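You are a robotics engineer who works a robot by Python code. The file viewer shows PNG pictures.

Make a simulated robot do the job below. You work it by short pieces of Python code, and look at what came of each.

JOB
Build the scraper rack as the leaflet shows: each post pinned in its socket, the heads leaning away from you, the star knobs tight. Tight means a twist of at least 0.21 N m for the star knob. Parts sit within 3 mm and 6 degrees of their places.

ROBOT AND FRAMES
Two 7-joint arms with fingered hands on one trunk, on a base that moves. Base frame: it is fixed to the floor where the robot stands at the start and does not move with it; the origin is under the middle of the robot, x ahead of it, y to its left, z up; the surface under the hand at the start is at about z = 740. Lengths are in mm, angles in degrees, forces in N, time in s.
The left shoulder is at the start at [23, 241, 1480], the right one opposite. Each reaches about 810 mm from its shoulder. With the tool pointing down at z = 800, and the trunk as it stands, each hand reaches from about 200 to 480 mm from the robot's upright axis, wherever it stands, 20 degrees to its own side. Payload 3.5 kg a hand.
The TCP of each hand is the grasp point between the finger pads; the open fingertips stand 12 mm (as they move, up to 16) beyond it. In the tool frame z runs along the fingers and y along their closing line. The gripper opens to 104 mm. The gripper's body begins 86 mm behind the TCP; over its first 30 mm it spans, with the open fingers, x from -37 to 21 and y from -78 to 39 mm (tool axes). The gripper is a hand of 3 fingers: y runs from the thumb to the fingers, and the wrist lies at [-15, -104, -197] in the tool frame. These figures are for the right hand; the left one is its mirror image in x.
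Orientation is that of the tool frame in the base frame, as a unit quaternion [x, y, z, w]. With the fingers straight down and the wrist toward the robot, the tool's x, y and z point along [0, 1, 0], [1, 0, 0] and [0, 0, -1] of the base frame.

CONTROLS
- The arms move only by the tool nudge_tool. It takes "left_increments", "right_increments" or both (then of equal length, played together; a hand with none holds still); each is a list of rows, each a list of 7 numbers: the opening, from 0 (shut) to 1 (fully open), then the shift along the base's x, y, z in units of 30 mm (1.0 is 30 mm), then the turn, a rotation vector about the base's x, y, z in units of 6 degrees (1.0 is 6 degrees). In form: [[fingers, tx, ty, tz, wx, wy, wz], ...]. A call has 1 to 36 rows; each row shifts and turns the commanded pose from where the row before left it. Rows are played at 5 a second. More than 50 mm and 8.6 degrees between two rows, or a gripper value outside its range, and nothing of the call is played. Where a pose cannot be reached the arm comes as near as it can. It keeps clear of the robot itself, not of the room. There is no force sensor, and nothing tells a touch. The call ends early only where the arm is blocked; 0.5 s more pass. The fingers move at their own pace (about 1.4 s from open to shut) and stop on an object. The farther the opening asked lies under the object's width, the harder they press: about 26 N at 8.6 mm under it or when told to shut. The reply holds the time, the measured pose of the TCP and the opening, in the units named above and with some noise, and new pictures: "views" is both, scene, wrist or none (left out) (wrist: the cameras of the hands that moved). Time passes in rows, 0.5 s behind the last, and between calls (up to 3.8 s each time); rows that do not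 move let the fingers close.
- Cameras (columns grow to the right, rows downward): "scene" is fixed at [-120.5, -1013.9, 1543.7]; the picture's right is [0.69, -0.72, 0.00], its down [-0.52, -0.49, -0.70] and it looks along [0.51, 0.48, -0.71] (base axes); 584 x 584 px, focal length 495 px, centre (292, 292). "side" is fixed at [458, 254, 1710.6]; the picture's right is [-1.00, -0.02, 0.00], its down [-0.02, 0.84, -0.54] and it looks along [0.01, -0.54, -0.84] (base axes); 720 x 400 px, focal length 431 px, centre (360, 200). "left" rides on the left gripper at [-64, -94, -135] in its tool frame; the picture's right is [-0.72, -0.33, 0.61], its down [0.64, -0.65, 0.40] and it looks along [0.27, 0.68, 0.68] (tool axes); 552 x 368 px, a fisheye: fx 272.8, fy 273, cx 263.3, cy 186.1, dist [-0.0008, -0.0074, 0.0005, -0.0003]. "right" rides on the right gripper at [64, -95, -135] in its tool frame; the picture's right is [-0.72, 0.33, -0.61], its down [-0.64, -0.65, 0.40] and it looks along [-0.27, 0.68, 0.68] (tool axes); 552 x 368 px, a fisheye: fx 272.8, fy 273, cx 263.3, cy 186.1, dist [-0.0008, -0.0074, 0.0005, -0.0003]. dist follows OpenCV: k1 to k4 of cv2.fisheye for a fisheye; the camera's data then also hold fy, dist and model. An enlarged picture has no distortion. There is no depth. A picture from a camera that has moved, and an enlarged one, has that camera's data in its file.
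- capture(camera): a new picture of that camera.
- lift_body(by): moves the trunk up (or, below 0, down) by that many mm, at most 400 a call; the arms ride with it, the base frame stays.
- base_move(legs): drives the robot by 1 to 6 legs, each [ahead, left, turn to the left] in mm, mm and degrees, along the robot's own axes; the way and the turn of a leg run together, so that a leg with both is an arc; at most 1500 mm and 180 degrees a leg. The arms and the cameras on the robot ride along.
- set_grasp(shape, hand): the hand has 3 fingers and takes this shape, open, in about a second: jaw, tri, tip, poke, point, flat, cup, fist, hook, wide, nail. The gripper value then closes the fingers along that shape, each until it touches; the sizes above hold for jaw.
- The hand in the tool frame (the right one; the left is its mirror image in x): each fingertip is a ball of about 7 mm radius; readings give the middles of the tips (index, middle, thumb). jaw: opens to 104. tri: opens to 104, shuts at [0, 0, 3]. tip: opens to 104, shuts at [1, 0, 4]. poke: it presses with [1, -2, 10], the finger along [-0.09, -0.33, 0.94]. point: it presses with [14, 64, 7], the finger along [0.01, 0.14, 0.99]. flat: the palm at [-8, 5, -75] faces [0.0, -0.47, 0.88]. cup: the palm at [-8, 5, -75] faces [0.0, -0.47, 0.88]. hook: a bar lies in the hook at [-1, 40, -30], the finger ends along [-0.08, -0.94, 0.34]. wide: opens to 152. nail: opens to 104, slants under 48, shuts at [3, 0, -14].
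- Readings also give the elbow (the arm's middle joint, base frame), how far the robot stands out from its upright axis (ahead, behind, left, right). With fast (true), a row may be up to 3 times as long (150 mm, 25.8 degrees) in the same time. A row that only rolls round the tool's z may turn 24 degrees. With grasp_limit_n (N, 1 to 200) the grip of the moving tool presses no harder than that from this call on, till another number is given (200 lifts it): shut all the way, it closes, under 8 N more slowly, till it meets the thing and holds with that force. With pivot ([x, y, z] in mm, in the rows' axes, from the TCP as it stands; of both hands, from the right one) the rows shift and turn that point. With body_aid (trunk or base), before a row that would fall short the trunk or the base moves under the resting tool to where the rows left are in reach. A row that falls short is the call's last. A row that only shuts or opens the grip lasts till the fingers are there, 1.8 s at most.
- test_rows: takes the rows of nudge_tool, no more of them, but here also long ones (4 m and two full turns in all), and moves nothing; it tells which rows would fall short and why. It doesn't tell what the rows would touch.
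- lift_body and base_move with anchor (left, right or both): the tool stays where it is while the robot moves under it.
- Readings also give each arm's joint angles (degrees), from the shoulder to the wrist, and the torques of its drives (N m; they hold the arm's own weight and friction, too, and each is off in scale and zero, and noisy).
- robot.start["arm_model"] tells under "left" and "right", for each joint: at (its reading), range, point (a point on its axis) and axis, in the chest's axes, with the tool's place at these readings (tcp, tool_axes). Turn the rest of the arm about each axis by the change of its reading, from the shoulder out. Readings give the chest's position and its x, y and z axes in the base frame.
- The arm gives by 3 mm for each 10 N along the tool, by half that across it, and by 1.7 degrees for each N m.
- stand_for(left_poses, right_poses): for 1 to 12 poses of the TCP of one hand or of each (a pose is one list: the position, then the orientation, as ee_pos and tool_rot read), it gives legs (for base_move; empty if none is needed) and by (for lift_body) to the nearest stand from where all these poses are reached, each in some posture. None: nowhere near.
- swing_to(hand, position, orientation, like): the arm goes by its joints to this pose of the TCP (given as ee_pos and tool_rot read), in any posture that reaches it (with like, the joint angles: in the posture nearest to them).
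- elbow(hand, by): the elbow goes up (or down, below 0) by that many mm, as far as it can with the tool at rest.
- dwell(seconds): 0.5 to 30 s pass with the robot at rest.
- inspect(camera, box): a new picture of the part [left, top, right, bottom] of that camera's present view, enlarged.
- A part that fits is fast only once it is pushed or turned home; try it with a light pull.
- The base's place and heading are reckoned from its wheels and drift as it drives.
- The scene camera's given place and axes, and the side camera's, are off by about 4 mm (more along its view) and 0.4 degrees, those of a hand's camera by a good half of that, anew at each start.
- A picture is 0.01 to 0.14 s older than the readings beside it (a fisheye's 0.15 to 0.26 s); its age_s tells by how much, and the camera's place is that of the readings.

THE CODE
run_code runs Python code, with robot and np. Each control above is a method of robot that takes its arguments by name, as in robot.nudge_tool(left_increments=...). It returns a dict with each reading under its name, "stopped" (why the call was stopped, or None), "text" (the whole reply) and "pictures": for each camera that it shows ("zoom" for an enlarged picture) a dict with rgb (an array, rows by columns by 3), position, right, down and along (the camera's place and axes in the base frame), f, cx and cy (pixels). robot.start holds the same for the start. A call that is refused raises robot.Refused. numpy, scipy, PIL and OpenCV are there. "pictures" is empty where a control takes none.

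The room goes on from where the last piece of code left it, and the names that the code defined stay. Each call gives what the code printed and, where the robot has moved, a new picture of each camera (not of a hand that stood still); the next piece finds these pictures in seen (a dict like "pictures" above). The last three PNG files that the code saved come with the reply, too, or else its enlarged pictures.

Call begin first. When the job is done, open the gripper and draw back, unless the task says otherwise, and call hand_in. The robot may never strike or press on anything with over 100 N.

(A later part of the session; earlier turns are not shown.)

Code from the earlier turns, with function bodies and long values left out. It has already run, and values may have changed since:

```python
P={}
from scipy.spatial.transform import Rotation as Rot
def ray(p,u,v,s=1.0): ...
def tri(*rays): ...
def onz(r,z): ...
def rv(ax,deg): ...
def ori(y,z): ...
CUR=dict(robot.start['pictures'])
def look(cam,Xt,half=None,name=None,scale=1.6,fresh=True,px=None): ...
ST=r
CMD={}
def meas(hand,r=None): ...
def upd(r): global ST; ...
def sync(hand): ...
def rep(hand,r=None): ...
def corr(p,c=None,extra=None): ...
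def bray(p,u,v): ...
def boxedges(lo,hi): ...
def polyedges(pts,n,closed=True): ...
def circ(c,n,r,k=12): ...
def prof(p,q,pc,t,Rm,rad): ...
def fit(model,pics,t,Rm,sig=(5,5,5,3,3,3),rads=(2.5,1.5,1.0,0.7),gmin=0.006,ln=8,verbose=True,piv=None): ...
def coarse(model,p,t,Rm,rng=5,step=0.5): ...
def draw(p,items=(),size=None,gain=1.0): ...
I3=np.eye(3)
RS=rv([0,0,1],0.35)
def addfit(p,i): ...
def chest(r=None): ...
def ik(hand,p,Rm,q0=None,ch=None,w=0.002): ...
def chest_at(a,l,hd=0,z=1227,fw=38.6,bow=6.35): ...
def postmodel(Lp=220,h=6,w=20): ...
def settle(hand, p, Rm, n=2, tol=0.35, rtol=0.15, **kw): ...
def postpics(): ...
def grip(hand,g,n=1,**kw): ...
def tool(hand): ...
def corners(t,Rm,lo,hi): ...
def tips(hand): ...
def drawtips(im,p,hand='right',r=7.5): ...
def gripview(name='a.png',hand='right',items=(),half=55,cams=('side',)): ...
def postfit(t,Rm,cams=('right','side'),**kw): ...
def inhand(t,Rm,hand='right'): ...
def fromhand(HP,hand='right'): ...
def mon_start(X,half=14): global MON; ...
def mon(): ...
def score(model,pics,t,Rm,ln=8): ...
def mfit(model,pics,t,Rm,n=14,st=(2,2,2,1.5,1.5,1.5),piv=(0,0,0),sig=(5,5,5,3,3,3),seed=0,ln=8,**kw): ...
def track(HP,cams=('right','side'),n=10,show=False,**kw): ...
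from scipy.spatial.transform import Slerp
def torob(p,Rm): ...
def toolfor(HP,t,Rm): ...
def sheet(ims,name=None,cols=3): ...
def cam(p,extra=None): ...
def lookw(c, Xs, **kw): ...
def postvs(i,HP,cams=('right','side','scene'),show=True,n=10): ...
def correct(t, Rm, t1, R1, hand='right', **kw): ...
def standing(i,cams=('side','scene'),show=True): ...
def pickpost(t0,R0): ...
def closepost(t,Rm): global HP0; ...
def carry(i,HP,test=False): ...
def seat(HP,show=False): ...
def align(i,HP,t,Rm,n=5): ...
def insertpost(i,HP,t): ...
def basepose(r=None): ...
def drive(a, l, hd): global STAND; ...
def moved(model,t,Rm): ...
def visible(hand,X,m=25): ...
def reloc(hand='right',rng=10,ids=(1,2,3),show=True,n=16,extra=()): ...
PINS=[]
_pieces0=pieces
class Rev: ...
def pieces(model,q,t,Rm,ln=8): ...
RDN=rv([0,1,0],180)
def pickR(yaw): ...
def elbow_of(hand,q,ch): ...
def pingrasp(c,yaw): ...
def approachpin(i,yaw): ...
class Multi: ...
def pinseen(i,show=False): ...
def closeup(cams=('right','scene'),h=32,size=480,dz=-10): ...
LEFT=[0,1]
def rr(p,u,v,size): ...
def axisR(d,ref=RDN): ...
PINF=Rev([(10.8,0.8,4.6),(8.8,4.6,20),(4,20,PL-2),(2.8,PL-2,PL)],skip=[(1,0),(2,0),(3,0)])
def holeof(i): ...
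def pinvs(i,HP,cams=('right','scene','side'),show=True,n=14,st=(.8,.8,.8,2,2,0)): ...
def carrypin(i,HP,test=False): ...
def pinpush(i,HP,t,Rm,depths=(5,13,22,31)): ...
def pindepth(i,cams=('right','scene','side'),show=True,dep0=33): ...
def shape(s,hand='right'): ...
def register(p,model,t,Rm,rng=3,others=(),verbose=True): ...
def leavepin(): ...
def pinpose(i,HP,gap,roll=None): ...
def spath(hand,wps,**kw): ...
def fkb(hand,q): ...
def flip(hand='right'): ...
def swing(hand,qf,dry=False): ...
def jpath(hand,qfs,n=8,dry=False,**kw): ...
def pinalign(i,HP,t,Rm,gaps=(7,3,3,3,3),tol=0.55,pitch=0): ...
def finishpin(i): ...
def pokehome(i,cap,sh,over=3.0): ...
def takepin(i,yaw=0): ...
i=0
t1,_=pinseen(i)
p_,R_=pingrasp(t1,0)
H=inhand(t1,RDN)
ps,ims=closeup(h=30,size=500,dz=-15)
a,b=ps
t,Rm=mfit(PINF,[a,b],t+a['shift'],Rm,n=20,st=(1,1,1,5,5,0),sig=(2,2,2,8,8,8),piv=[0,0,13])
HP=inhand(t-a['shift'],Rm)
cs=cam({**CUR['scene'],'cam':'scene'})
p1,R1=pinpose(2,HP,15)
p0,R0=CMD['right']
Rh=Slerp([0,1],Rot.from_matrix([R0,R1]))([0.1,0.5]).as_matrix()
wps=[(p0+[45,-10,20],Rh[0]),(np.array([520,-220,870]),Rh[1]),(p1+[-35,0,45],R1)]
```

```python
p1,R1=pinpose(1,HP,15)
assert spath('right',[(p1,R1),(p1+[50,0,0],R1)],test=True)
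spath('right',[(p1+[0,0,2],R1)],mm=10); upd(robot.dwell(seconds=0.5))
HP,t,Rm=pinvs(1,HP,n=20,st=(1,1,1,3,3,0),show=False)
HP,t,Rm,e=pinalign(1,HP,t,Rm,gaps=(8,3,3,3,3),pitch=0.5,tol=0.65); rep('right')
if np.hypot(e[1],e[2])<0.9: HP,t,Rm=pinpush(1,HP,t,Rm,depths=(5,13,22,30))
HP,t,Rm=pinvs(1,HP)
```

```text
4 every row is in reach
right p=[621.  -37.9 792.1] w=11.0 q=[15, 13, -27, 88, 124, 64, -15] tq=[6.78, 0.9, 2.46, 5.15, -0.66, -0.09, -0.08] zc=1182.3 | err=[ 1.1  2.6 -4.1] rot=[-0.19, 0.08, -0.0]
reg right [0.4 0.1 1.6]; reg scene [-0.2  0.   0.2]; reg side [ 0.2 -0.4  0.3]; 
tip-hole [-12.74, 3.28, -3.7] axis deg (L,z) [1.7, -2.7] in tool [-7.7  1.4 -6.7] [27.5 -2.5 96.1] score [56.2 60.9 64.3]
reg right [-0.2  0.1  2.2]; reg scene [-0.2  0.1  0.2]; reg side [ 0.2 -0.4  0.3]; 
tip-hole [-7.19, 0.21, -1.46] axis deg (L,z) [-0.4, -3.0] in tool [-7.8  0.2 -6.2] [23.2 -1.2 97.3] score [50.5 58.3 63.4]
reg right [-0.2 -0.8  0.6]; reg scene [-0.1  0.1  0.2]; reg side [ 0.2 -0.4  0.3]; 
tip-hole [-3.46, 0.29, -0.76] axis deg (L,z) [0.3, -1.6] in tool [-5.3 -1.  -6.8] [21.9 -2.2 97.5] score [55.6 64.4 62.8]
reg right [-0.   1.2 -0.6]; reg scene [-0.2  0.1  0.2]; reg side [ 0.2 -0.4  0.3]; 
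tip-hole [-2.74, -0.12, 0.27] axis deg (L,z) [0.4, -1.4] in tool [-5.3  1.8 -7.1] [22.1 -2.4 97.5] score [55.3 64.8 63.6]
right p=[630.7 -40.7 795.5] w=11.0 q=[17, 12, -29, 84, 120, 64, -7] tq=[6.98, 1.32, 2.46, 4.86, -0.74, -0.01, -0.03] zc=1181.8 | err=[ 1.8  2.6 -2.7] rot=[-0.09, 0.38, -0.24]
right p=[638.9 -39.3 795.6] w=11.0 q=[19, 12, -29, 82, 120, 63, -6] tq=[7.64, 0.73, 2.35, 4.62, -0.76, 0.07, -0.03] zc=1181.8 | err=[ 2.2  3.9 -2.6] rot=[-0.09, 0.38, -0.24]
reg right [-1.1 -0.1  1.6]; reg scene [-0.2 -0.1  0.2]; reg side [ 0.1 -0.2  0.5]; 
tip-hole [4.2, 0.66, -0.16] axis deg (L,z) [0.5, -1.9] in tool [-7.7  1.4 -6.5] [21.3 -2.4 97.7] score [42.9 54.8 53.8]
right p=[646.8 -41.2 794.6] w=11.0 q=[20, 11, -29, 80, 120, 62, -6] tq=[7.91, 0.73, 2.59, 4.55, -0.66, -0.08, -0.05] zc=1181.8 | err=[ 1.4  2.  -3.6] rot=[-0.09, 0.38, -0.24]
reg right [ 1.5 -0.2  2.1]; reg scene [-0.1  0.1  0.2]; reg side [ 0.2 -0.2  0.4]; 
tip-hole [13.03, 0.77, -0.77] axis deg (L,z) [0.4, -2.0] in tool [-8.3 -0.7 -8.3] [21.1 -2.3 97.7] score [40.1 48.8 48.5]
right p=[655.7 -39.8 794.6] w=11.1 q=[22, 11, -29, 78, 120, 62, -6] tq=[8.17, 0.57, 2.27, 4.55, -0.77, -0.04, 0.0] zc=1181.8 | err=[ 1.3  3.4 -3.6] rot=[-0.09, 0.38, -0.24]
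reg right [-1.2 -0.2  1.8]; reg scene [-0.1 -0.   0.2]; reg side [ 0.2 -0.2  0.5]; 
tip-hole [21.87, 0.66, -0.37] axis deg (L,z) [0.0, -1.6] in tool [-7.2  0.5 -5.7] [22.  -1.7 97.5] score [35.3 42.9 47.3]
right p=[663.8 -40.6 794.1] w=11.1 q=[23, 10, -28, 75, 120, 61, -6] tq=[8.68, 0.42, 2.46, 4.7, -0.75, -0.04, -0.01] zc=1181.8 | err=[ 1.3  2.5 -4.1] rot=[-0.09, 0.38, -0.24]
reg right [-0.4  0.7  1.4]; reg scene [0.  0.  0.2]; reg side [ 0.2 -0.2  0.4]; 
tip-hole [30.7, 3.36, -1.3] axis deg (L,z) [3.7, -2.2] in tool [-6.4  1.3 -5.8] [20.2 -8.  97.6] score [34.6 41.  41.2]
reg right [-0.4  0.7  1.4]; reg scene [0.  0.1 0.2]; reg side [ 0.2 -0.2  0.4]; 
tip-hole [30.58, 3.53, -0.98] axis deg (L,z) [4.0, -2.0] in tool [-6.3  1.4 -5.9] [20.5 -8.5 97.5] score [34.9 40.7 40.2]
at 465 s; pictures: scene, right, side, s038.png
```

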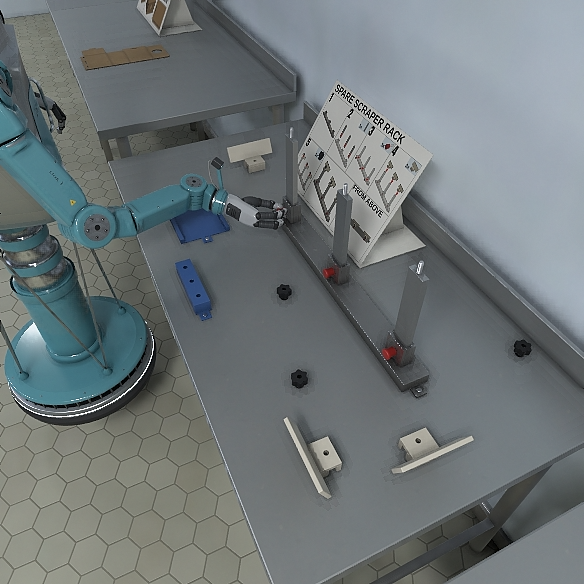

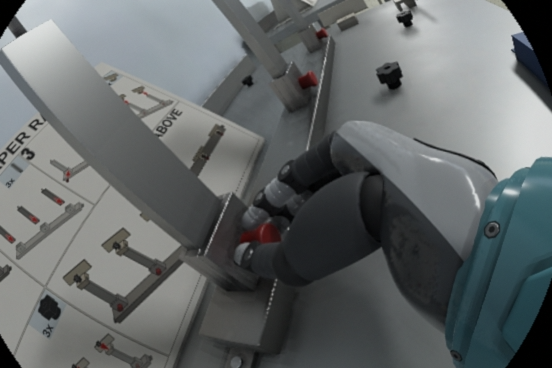

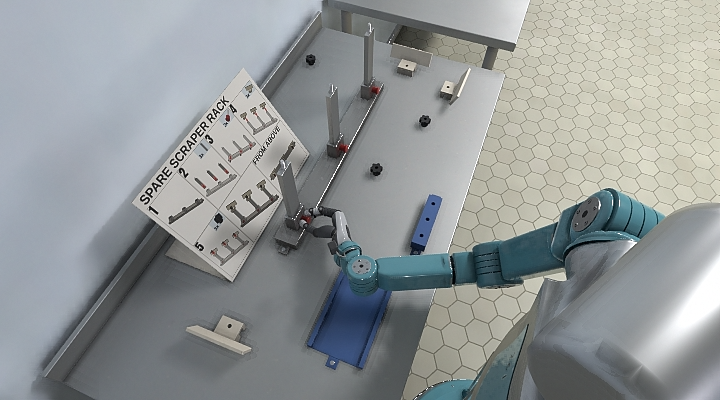

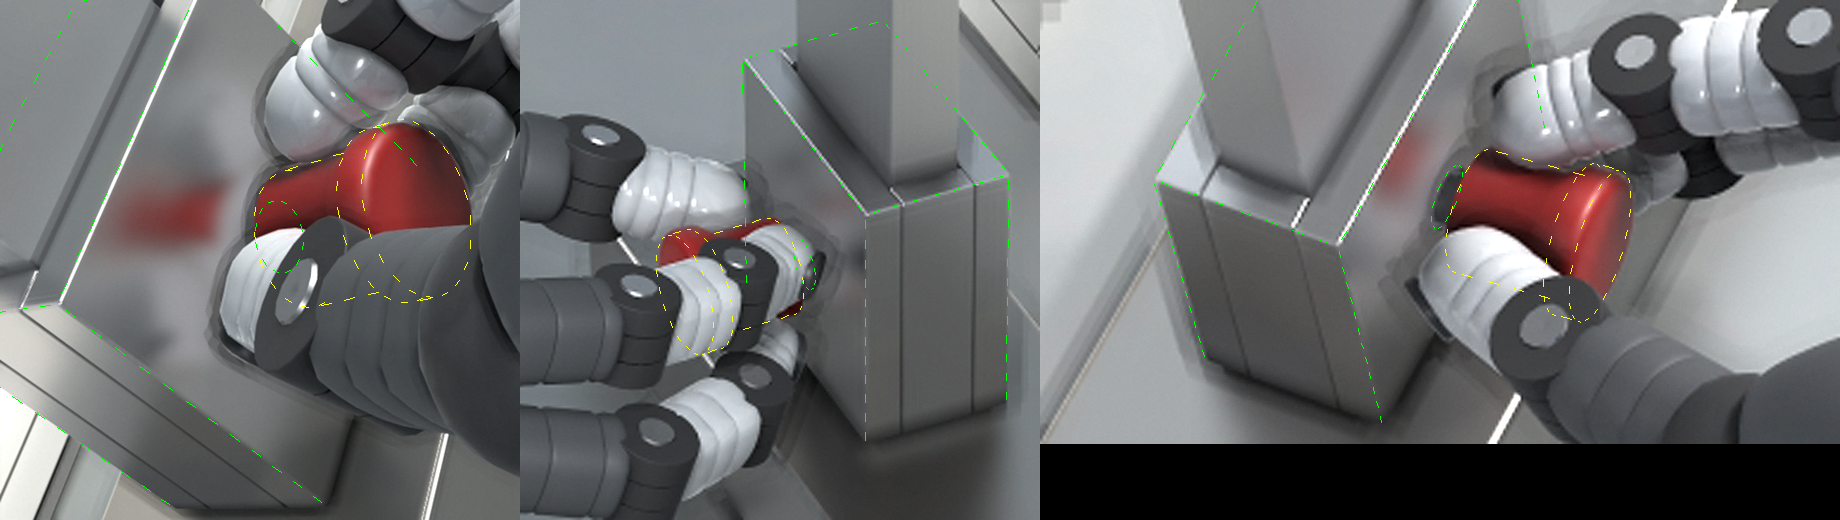

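```python
cap,sh=finishpin(1)
leavepin()
for i in (2,3): _=pindepth(i,cams=('scene','side'),show=False,dep0=35)
_=pindepth(1,dep0=35)
```

```text
right p=[663.6 -40.7 794. ] w=26.0 q=[23, 10, -28, 75, 120, 61, -6] tq=[8.18, 0.85, 2.36, 4.71, -0.71, 0.0, -0.04] zc=1181.8 | err=[ 1.1  2.4 -4.2] rot=[-0.09, 0.38, -0.24]
right p=[610.  -39.5 828.1] w=0.0 q=[14, 14, -27, 99, 131, 72, -25] tq=[6.18, 1.32, 2.57, 4.99, -0.63, -0.23, -0.06] zc=1181.6 | err=[ 2.4  3.7 -5.1] rot=[-0.01, -0.33, -0.01]
[[2.4, 4.9, 4.2], [-9.1, -3.4, -41.6], [10.0, 1.3, -39.3]]
pin 1 knob face - hole [-4.29, 0.27, -0.93] axis [-2.8, 1.6] [45.  46.4 45.8]
settled [641.9 -39.9 785.4] off [ 1.4 -0.2 -1.4] [0.1, -0.14, 0.15] cmd-off [-2.8 -2.7  4.8]
right p=[647.8 -39.7 786.4] w=0.0 q=[20, 17, -30, 85, 130, 58, -23] tq=[11.2, 0.97, 3.37, 5.45, -0.96, -1.04, 0.05] zc=1181.7 | err=[-3.5  3.  -3.8] rot=[-0.16, 0.31, -0.24]
[2.3, -0.3, 2.5]
pin 1 knob face - hole [-0.18, 0.33, -0.57] axis [-0.3, 1.2] [23.9 47.7 45.6]
right p=[587.6 -38.2 855.9] w=95.7 q=[10, 23, -28, 111, 136, 70, -34] tq=[5.4, 2.74, 3.29, 4.84, -0.69, -0.21, -0.04] zc=1181.9 | err=[ 1.2  4.4 -4.3] rot=[-0.09, 0.07, -0.24]
[[5.8, 54.5, 3.8], [-11.6, 52.2, 3.7], [0.0, -55.2, 2.1]]
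pin 2 knob face - hole [-0.54, -0.61, -0.64] axis [-0.0, 2.7] [45.  48.4]
pin 3 knob face - hole [-0.72, -0.47, -0.53] axis [1.9, 1.9] [45.8 48.5]
pin 1 knob face - hole [-0.53, 0.18, -0.9] axis [-0.3, 2.3] [45.4 46.9 46. ]
at 482 s; pictures: scene, right, side, s039.png, s040.png
```

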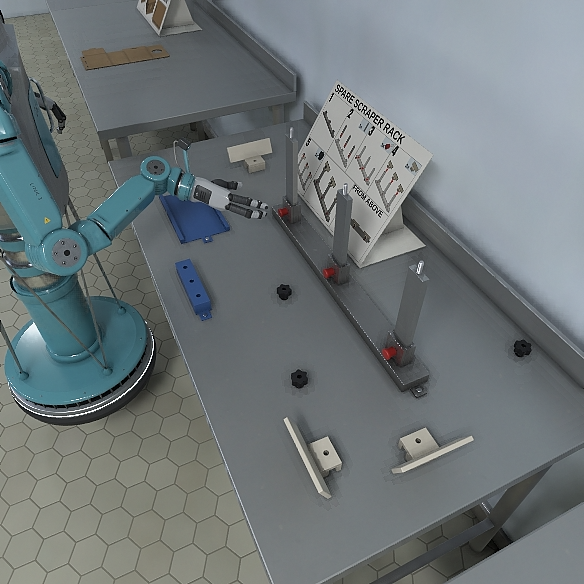

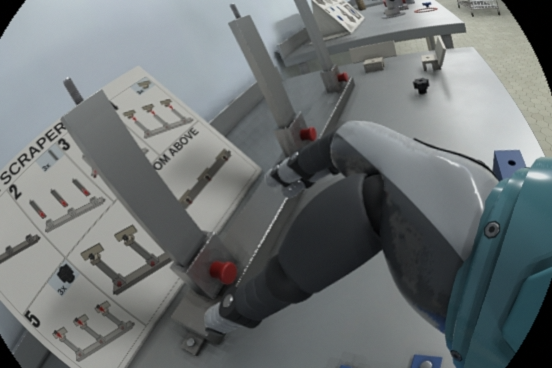

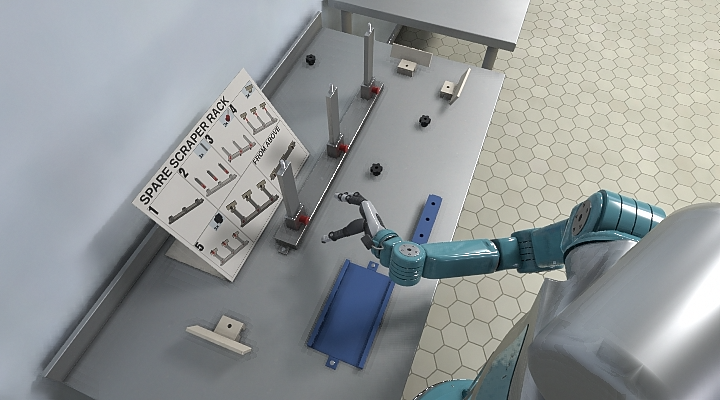

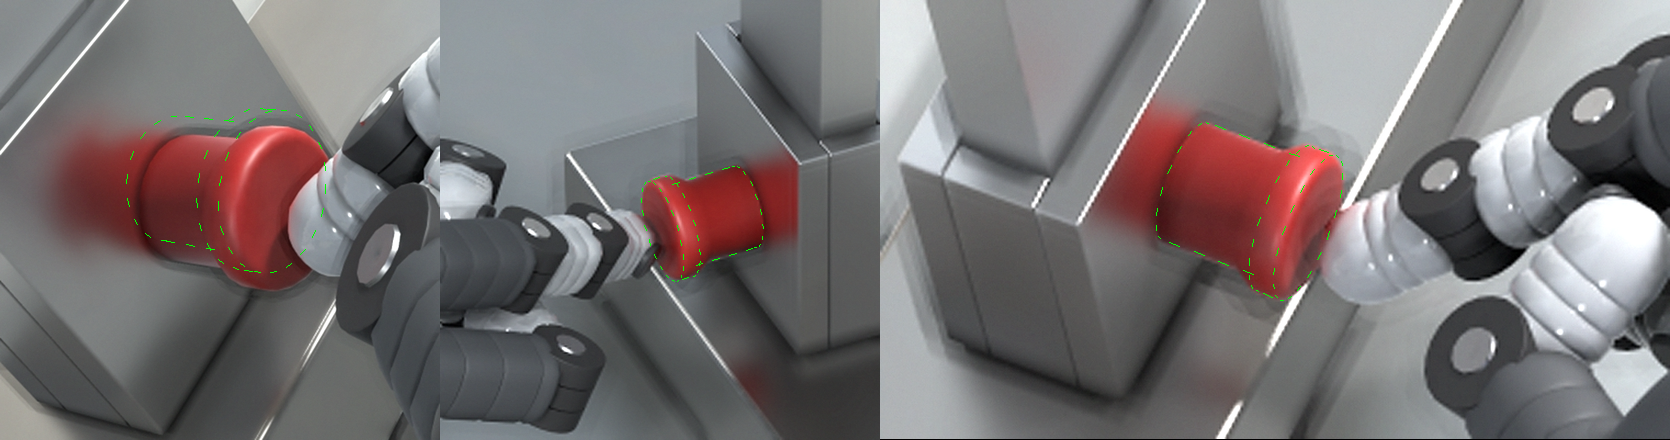

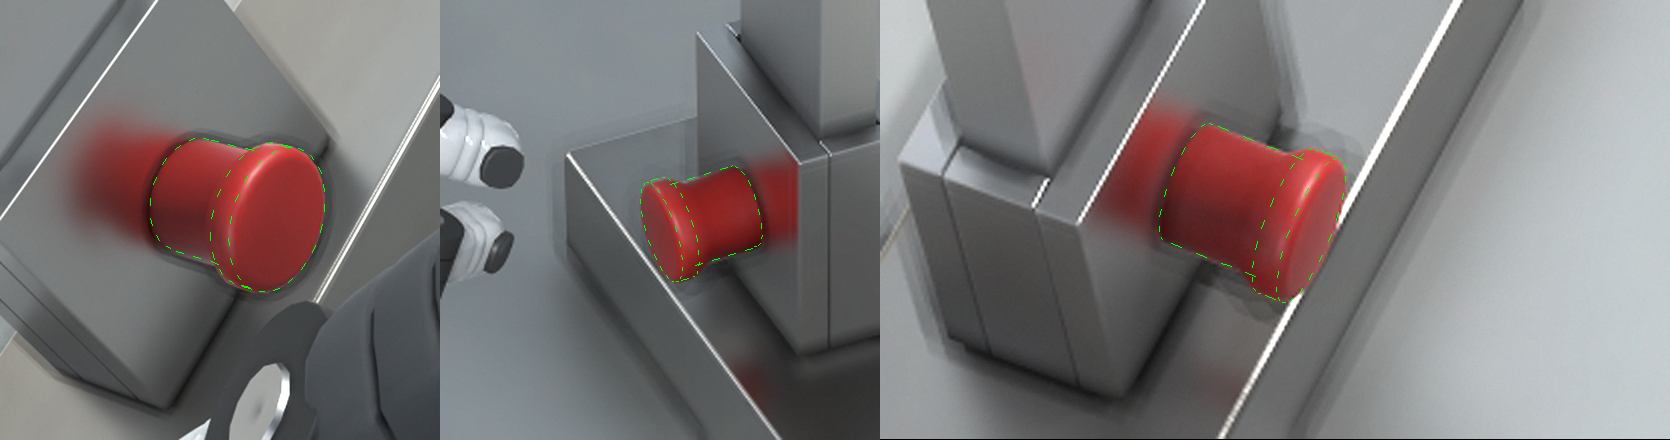

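```python
c_,d_,d2=P['hA_c'],P['hA_d'],P['hA_d2']
O=np.array([472.8,-654.2,765.4]); RA_=rv([0,0,1],179.05)
def hl(X): return RA_.T@(X-O)
for n,a,b in [('blade top in R',(533,851),(725,99)),('blade top out R',(497,877),(746,113)),('blade bot in R',(615,908),(626,204))]:
    X,e=tri(bray(c_,*a),bray(d2,*b)); print(n,hl(X),e)
def ony(p,u,v,y):
    o,d=bray(p,u,v); o=hl(o); d=RA_.T@d; return o+d*(y-o[1])/d[1]
print('right end (scene):',[np.round(ony(c_,u,v,25.7),1).tolist() for u,v in [(713,589),(711,609),(666,629),(591,660),(704,656),(664,668),(587,700),(534,731)]])
print('left end (side):',[np.round(ony(d_,u,v,-25.7),1).tolist() for u,v in [(363,381),(357,413),(402,428),(478,450),(341,488),(376,497),(393,470),(468,495),(472,522),(519,543)]])
print('blade left end:',[np.round(ony(d2,u,v,-67),1).tolist() for u,v in [(579,442),(599,457),(479,540),(500,556)]], ony(c_,583,932,67))
P['hB_c']=look('scene',[628,-715,775],half=90,name='h1.png'); P['hL_c']=look('scene',[712,262,775],half=95,name='h2.png')
```

```text
blade top in R [41.2 67.4 36.8] [0.3 0.3]
blade top out R [47.4 67.8 34. ] [0.5 0.5]
blade bot in R [23.8 67.  -3.2] [0.5 0.5]
right end (scene): [[-15.5, 25.7, -0.9], [-15.7, 25.7, -8.7], [-6.9, 25.7, -8.9], [7.6, 25.7, -8.2], [-15.8, 25.7, -27.1], [-7.7, 25.7, -24.8], [7.5, 25.7, -24.0], [17.6, 25.7, -27.3]]
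left end (side): [[-15.9, -25.7, 0.2], [-15.8, -25.7, -7.4], [-7.2, -25.7, -7.8], [7.0, -25.7, -7.7], [-15.8, -25.7, -25.7], [-9.2, -25.7, -25.3], [-7.2, -25.7, -18.0], [7.0, -25.7, -18.6], [8.9, -25.7, -24.5], [18.0, -25.7, -26.2]]
blade left end: [[42.0, -67.0, 37.8], [47.5, -67.0, 35.1], [24.1, -67.0, -1.6], [30.1, -67.0, -4.7]] [30.  67.  -7.4]
at 482 s; pictures: h1.png, h2.png
```

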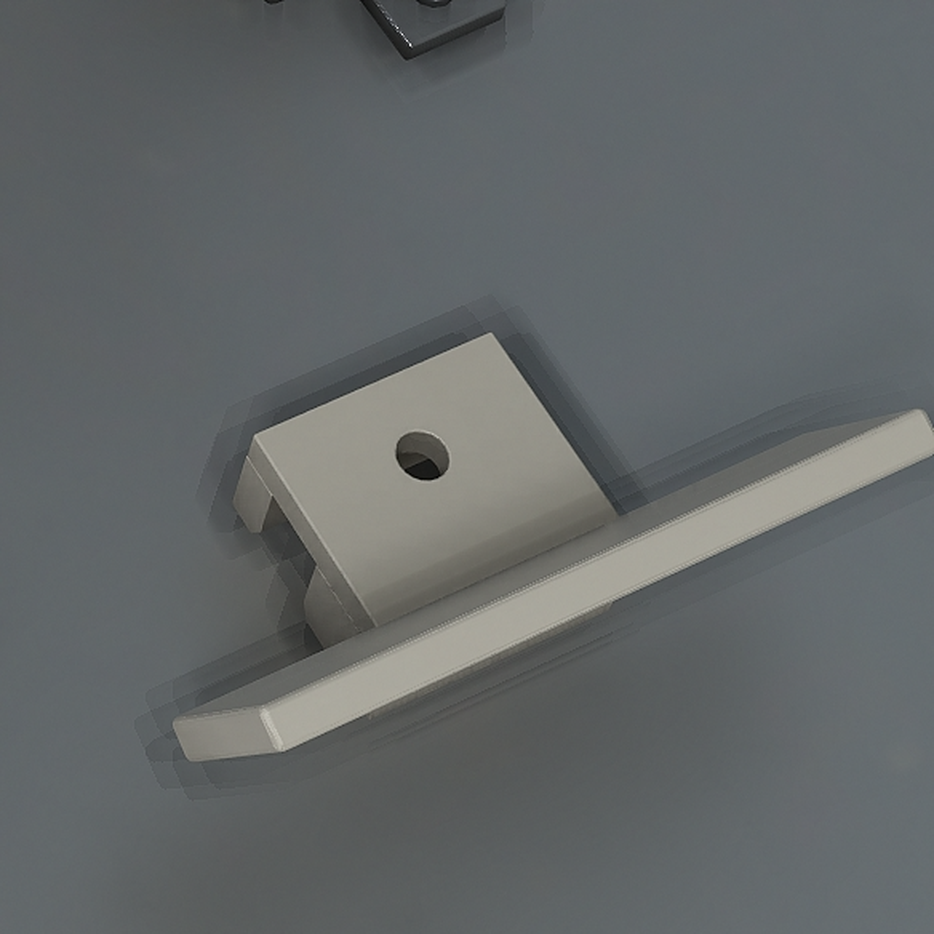

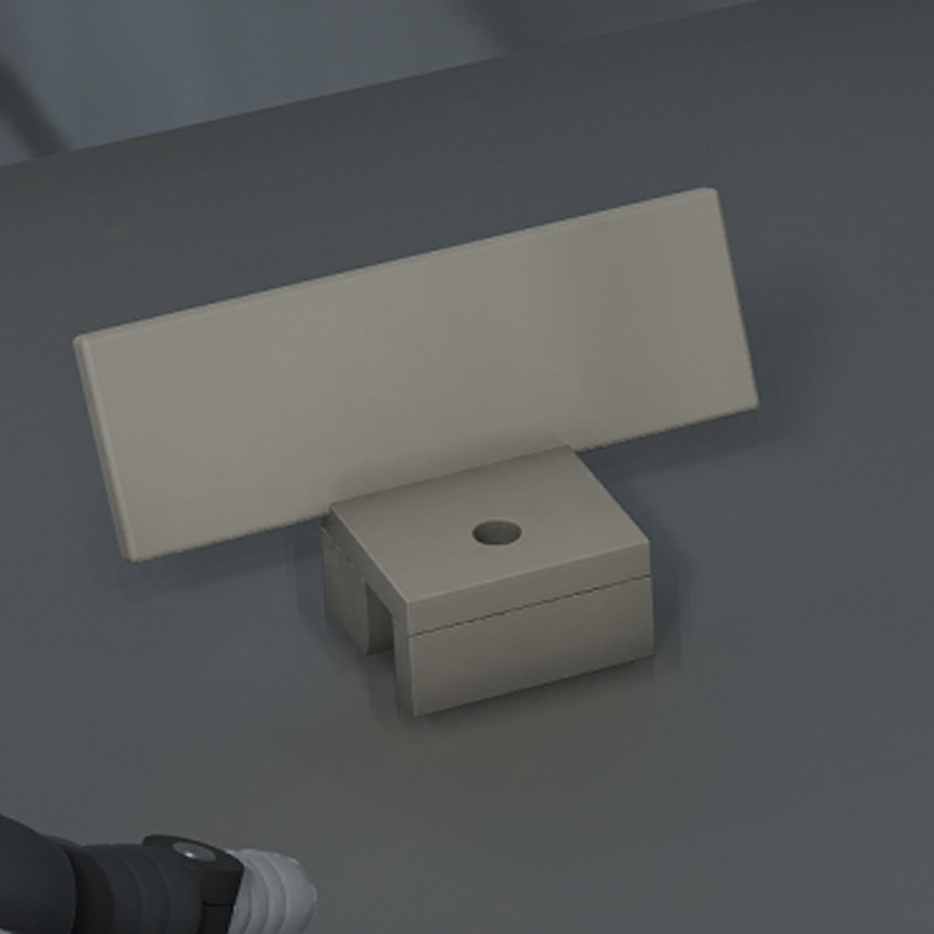

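```python
class Solid:
    def __init__(s,edges,boxes): s.e=edges; s.b=boxes   # boxes: (t,R,lo,hi)
    def __call__(s,c,ln):
        pc=_pieces0(s.e,{'position':c},np.zeros(3),I3,ln); m=pc.mean(1); D=c-m; hid=np.zeros(len(m),bool)
        for t,Rm,lo,hi in s.b:
            o=(m-t)@Rm; d=D@Rm; d=np.where(abs(d)<1e-9,1e-9,d); a=(np.array(lo)+.3-o)/d; b=(np.array(hi)-.3-o)/d
            t0=np.minimum(a,b).max(1); t1=np.maximum(a,b).min(1); hid|=(t1>np.maximum(t0,0))&(t0<1)
        return pc[~hid]
def headmodel(bx=23.7,bz=-2.0,bl=44.0,bt=7.0,by=67.5,lean=25):
    RB=rv([0,1,0],lean); tb=np.array([bx,0,bz])
    E=moved(boxedges([0,-by,0],[bt,by,bl]),tb,RB)
    E+=[e for e in boxedges([-16,-26,-26],[29,26,0]) if not(max(e[0][2],e[1][2])<-25 and abs(e[0][0]-e[1][0])>1)]
    for sy in(-1,1): E+=polyedges([(-7.1,26*sy,-20),(-7.1,26*sy,-8),(7.1,26*sy,-8),(7.1,26*sy,-20)],(0,sy,0),closed=False)
    E+=circ((0,0,0),(0,0,1),5.0)
    return Solid(E,[(tb,RB,[0,-by,0],[bt,by,bl]),(np.zeros(3),I3,[-16,-26,-26],[29,26,0])])
HEAD=headmodel()
HS={}
HS['A']=mfit(HEAD,[c_,d_,d2],O,RA_,n=4,st=(.5,.5,.3,0,0,.5),sig=(2,2,2,.3,.3,2))
P['hL_d2']=look('side',[712,262,775],half=85); P['hB_d']=look('side',[628,-715,775],half=80)
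HS['L']=mfit(HEAD,[P['hL_c'],P['hL_d2']],tri(bray(P['hL_c'],496,531),bray(P['hL_d'],663,383))[0],rv([0,0,1],91),n=10,st=(.5,.5,.3,0,0,2),sig=(2,2,2,.3,.3,4))
HS['B']=mfit(HEAD,[P['hB_c'],P['hB_d']],onz(bray(P['hB_c'],422,455),765.3),rv([0,0,1],-90),n=14,st=(.5,.5,.3,0,0,2),sig=(2,2,2,.3,.3,4))
sheet([draw(P[k],[(HEAD,*HS[h])],size=430 if k[3]=='c' else 770,gain=1.2) for k,h in [('hL_c','L'),('hL_d2','L'),('hB_c','B'),('hB_d','B'),('hA_c','A'),('hA_d2','A')]],cols=2)
```

```text
fit t [473.04, -654.43, 765.2] rot [1.27, -1.42, 178.95] shift [-0.1, 0.08, 0.04, 0.18, -0.06, -0.21] [('scene', 23, 102, 0.22), ('side', 45, 102, 0.11), ('side', 37, 102, 0.09)]
fit t [705.53, 251.01, 766.54] rot [0.78, -0.58, 91.33] shift [-0.05, -0.02, -0.02, 0.44, -0.07, 0.01] [('scene', 70, 113, 0.07), ('side', 51, 102, 0.06)]
fit t [624.84, -699.9, 763.99] rot [-0.28, -0.06, -90.97] shift [0.1, 0.05, -0.27, 0.02, -0.13, -0.08] [('scene', 64, 108, 0.09), ('side', 46, 113, 0.09)]
at 482 s; pictures: s041.png
```

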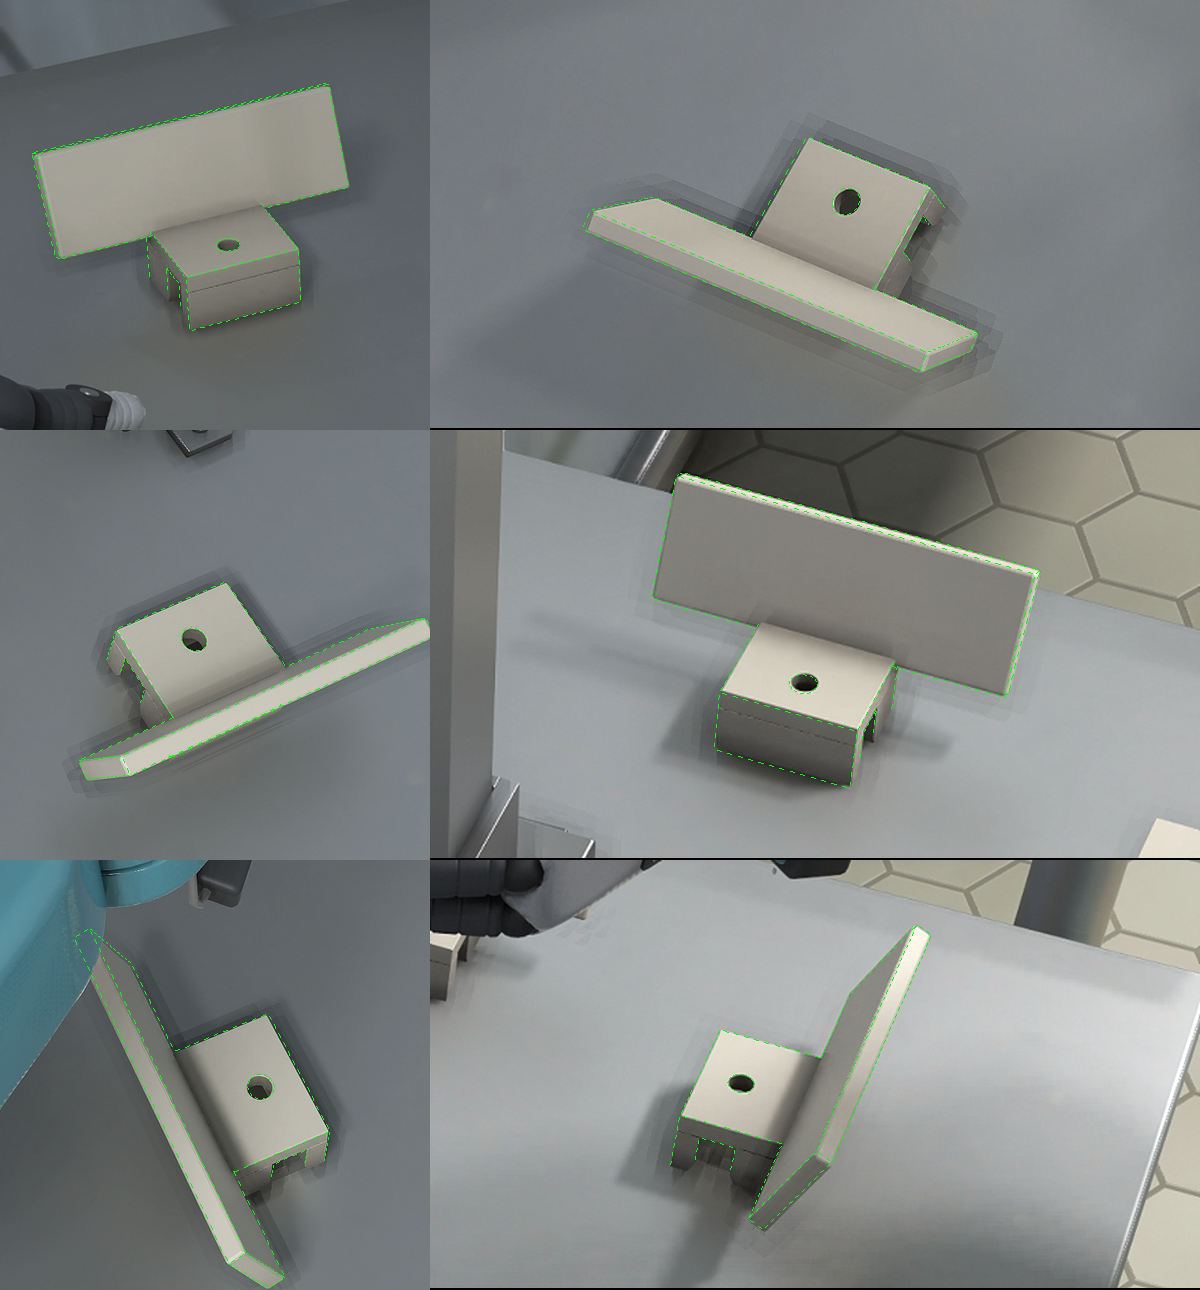

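```python
HPIC={'A':[c_,d_,d2],'L':[P['hL_c'],P['hL_d2']],'B':[P['hB_c'],P['hB_d']]}
def level(t,Rm): return t,rv([0,0,1],np.degrees(np.arctan2(Rm[1,0],Rm[0,0])))
for h in HS: HS[h]=level(*HS[h])
par=dict(bx=23.7,bz=-2.0,bl=44.0,bt=7.0,by=67.5,lean=25)
def tot(par):
    M=headmodel(**par); return sum(score(M,HPIC[h],*HS[h]).sum()/sum(len(pieces(M,cam(p),*HS[h])) for p in HPIC[h]) for h in HS)
for it in range(3):
    for k in par:
        vals=par[k]+np.arange(-1.5,1.51,0.25); sc_=[tot({**par,k:v}) for v in vals]; par[k]=float(vals[int(np.argmax(sc_))])
    HEAD=headmodel(**par)
    for h in HS: HS[h]=level(*fit(HEAD,HPIC[h],*HS[h],sig=(2,2,2,.02,.02,2),rads=(1.2,.8),verbose=it==2))
    print(par,tot(par))
for h in HS: fit(HEAD,HPIC[h],*HS[h],rads=(1,.7))
# grasp in the head's frame
def headgrasp(back=True,tilt=4,xm=7.0,z=-5.5):
    R_=ori([0,-1,0],[0,0,-1]) if back else ori([0,1,0],[0,0,-1]); R_=rv([0,1,0],tilt)@R_
    return np.array([xm,0,z])-R_@np.array([-2.5,0,3.8]),R_
def handat(t,Rm,G): return t+Rm@G[0],Rm@G[1]
GB=headgrasp(True,tilt=0); GN=headgrasp(False)
def chz(z): return dict(z=z,fw=np.interp(z,[1000,1180,1227,1430,1481],[125,52,38.6,6,2.3]),bow=np.interp(z,[1000,1180,1227,1430,1481],[18,8.5,6.35,1,.5]))
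for (a,l,hd,z) in [(50,236,0,1180),(50,236,30,1180),(50,236,30,1300),(50,150,45,1300),(50,150,45,1200),(50,150,45,1380)]:
    ch=chest_at(a,l,hd,**chz(z)); print(a,l,hd,z)
    for nm,(p_,R_) in [('pick',handat(*HS['L'],GB)),('place',handat([691,-42,995],RS,GB)),('over',handat([691,-42,1050],RS,GB))]:
        for q0 in ([30,40,-30,80,0,-60,20],[30,40,-30,80,140,60,-120]):
            q,e=ik('right',p_,R_,q0=q0,ch=ch,w=0.005)
            if e<1: print('   ',nm,np.round(q))
```

```text
{'bx': 23.45, 'bz': -2.0, 'bl': 43.75, 'bt': 6.75, 'by': 67.5, 'lean': 25.0} 2.845684202426389
{'bx': 23.45, 'bz': -2.0, 'bl': 43.5, 'bt': 6.75, 'by': 67.5, 'lean': 25.0} 2.8483717744842294
fit t [472.96, -654.37, 765.18] rot [0.0, -0.01, 179.14] shift [0.0, -0.01, 0.01, 0.01, -0.0, 0.04] [('scene', 35, 99, 0.15), ('side', 49, 99, 0.12), ('side', 46, 99, 0.07)]
fit t [705.37, 251.17, 766.89] rot [0.01, 0.0, 91.25] shift [-0.15, 0.01, 0.08, 0.0, 0.0, -0.01] [('scene', 62, 110, 0.14), ('side', 68, 99, 0.14)]
fit t [624.49, -700.34, 764.66] rot [0.0, 0.02, -90.9] shift [-0.11, -0.02, 0.01, 0.01, 0.01, -0.02] [('scene', 61, 105, 0.13), ('side', 54, 110, 0.11)]
{'bx': 23.45, 'bz': -2.0, 'bl': 43.5, 'bt': 6.75, 'by': 67.25, 'lean': 25.0} 2.841553606796943
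fit t [472.95, -654.38, 765.25] rot [-0.04, -0.55, 179.13] shift [-0.01, -0.02, 0.07, 0.35, -0.03, -0.01] [('scene', 31, 99, 0.17), ('side', 43, 99, 0.1), ('side', 49, 99, 0.08)]
fit t [705.36, 251.19, 766.84] rot [0.07, 0.06, 91.32] shift [-0.01, 0.03, -0.05, 0.0, 0.08, 0.07] [('scene', 59, 110, 0.12), ('side', 64, 99, 0.18)]
fit t [624.4, -700.32, 764.73] rot [0.05, 0.32, -90.98] shift [-0.09, 0.02, 0.08, 0.24, 0.16, -0.08] [('scene', 59, 105, 0.05), ('side', 52, 110, 0.04)]
50 236 0 1180
    pick [ 72. -15. -76.  22.  31. -47.  52.]
    pick [  63.  -23.  -15.   22.  158.   47. -144.]
    place [  82.  -10.    9.   38.  -51. -108.   79.]
    place [  84.  -16.   29.   38.  108.  102. -104.]
    over [  90.  -12.   18.   34.  -61. -109.   75.]
    over [  92.  -17.   38.   34.  100.  103. -107.]
50 236 30 1180
    pick [ 49.  40. -56.  86.  19. -72.  72.]
    pick [  30.    0.    5.   86.  164.   73. -156.]
    place [ 77.  -6.  59.  90. -92. -89.  42.]
    place [  83.   -9.   67.   90.   81.   82. -138.]
    over [ 85.  -6.  59.  88. -99. -90.  39.]
    over [ 121.  -10.  106.   88.   36.   57. -121.]
50 236 30 1300
    pick [ 40.  21. -47.  50.   6. -49.  65.]
    pick [  33.    0.    6.   50.  158.   45. -147.]
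    place [ 59.  -4.  59.  78. -80. -86.  58.]
    place [  64.   -6.   66.   78.   94.   81. -123.]
    over [ 66.  -5.  60.  82. -86. -87.  52.]
    over [  71.   -7.   67.   82.   87.   81. -128.]
50 150 45 1300
    pick [ 32.  25. -32.  58.  -0. -56.  70.]
    pick [  28.    2.   15.   58.  153.   50. -140.]
    place [ 62.  -4.  73.  91. -88. -81.  55.]
    place [  88.   -5.  102.   91.   65.   55. -119.]
    over [ 69.  -4.  72.  94. -94. -83.  50.]
    over [ 100.   -5.  106.   94.   51.   52. -117.]
50 150 45 1200
    pick [ 40.  45. -48.  86.  16. -74.  80.]
    pick [  25.    4.   11.   86.  161.   73. -147.]
    place [ 77.  -4.  70.  99. -98. -84.  43.]
    place [ 113.   -4.  108.   99.   42.   49. -118.]
    over [  84.   -3.   67.   99. -104.  -86.   39.]
    over [ 118.   -6.  103.   99.   39.   54. -120.]
50 150 45 1380
    place [ 51.  -2.  72.  80. -80. -80.  67.]
    place [  61.   -4.   85.   79.   88.   69. -113.]
    over [ 58.  -3.  73.  86. -86. -81.  60.]
    over [  72.   -5.   90.   86.   78.   66. -119.]
at 482 s; pictures: none, as the robot has not moved
```

```python
upd(robot.lift_body(by=110)); sync('right'); sync('left'); rep('right'); rep('left')
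spath('right',[(CMD['right'][0]+[-50,-40,20],None)],g=0.66,mm=20)
q=np.array(ST['right_joint angles']); qf=[q[0],q[1],q[2],q[3],-20,-65,70]
ok=swing('right',qf)
```

```text
right p=[588.4 -39.4 964.8] w=101.0 q=[6, 13, -19, 106, 134, 62, -42] tq=[6.44, 2.22, 2.37, 5.33, -0.51, -0.28, -0.07] zc=1291.1 | err=[0. 0. 0.] rot=[0.0, 0.0, 0.0]
left p=[181.  679.5 883.7] w=30.6 q=[-66, 17, 43, 130, 66, -40, -30] tq=[-6.65, 2.17, 3.93, 3.84, 0.31, 0.42, 0.13] zc=1291.1 | err=[0. 0. 0.] rot=[0.0, 0.0, 0.0]
right p=[538.3 -79.2 986.5] w=67.8 q=[-3, 20, -14, 119, 139, 63, -45] tq=[4.39, 3.0, 2.81, 4.78, -0.68, -0.38, 0.0] zc=1291.2 | err=[-0.   0.2  1.7] rot=[-0.15, -0.04, 0.03]
[[539.0, -79.0, 986.0], [551.0, -1.0, 1125.0], [523.0, 116.0, 1101.0], [515.0, 111.0, 972.0], [504.0, -35.0, 904.0]]
right p=[504.4 -33.2 903.9] w=68.0 q=[-4, 17, -12, 119, -20, -64, 67] tq=[3.84, 2.57, 2.58, 5.27, -0.41, 0.5, -0.02] zc=1291.6 | err=[0. 0. 0.] rot=[0.0, 0.0, 0.0]
at 489 s; pictures: scene, right, left, side
```

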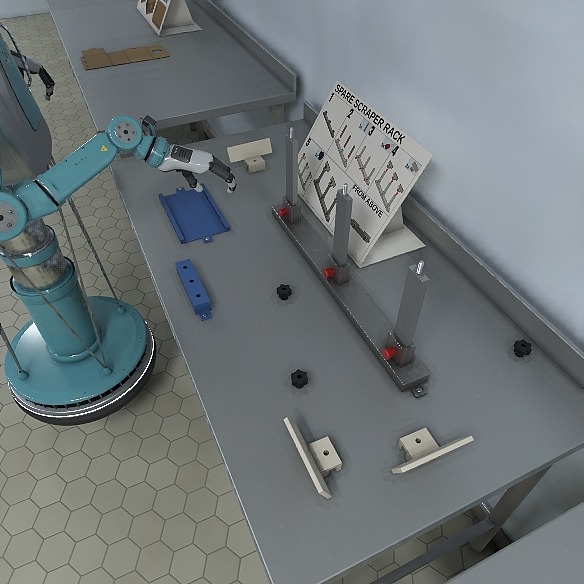

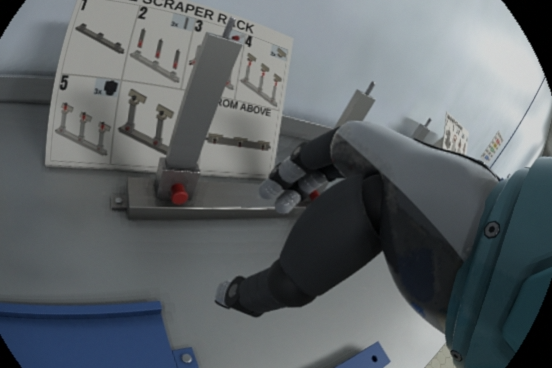

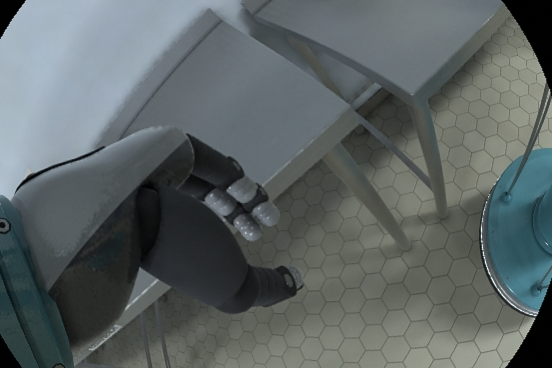

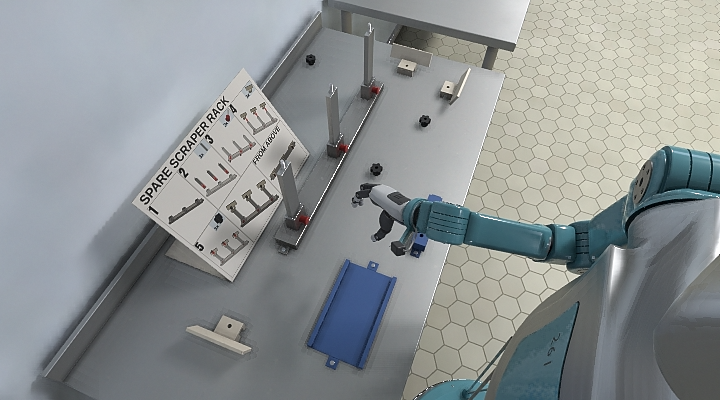

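```python
drive(50,200,35); upd(robot.dwell(seconds=0.5))
_=reloc(rng=12,ids=(1,2),show=False)
pg,Rg_=torob(*handat(*HS['L'],GB)); pp,Rp_=torob(*handat([691,-42,995],RS,GB))
Rh=Slerp([0,1],Rot.from_matrix([Rg_,Rp_]))([0.3]).as_matrix()[0]
print(pg,pp)
spath('right',[(pg+[-30,0,110],Rg_),(pg+[0,0,60],Rg_),(pg,Rg_),(pg+[0,0,60],Rg_),([640,200,1000],Rh),([650,60,1080],Rp_),(pp+[0,0,70],Rp_),(pp,Rp_)],test=True)
```

```text
base [ 50.3 197.8   0. ] 34.6 None [507.0, 277.0, 506.0, 386.0]
right p=[582.8 237.2 903.2] w=68.0 q=[-4, 17, -12, 119, -20, -64, 67] tq=[3.63, 3.2, 2.63, 5.16, -0.29, 0.67, 0.04] zc=1291.4 | err=[-0.6  0.3 -0.7] rot=[-0.23, -0.08, 0.21]
seen shift [-1.2  5.1 -4.8] yaw 0.81 [41.4 29.8]
[703.6 267.9 763.4] [702.5 -34.7 991.5]
28 every row is in reach
at 492 s; pictures: scene, right, left, side, 1344_zoom.png, 1346_zoom.png
```

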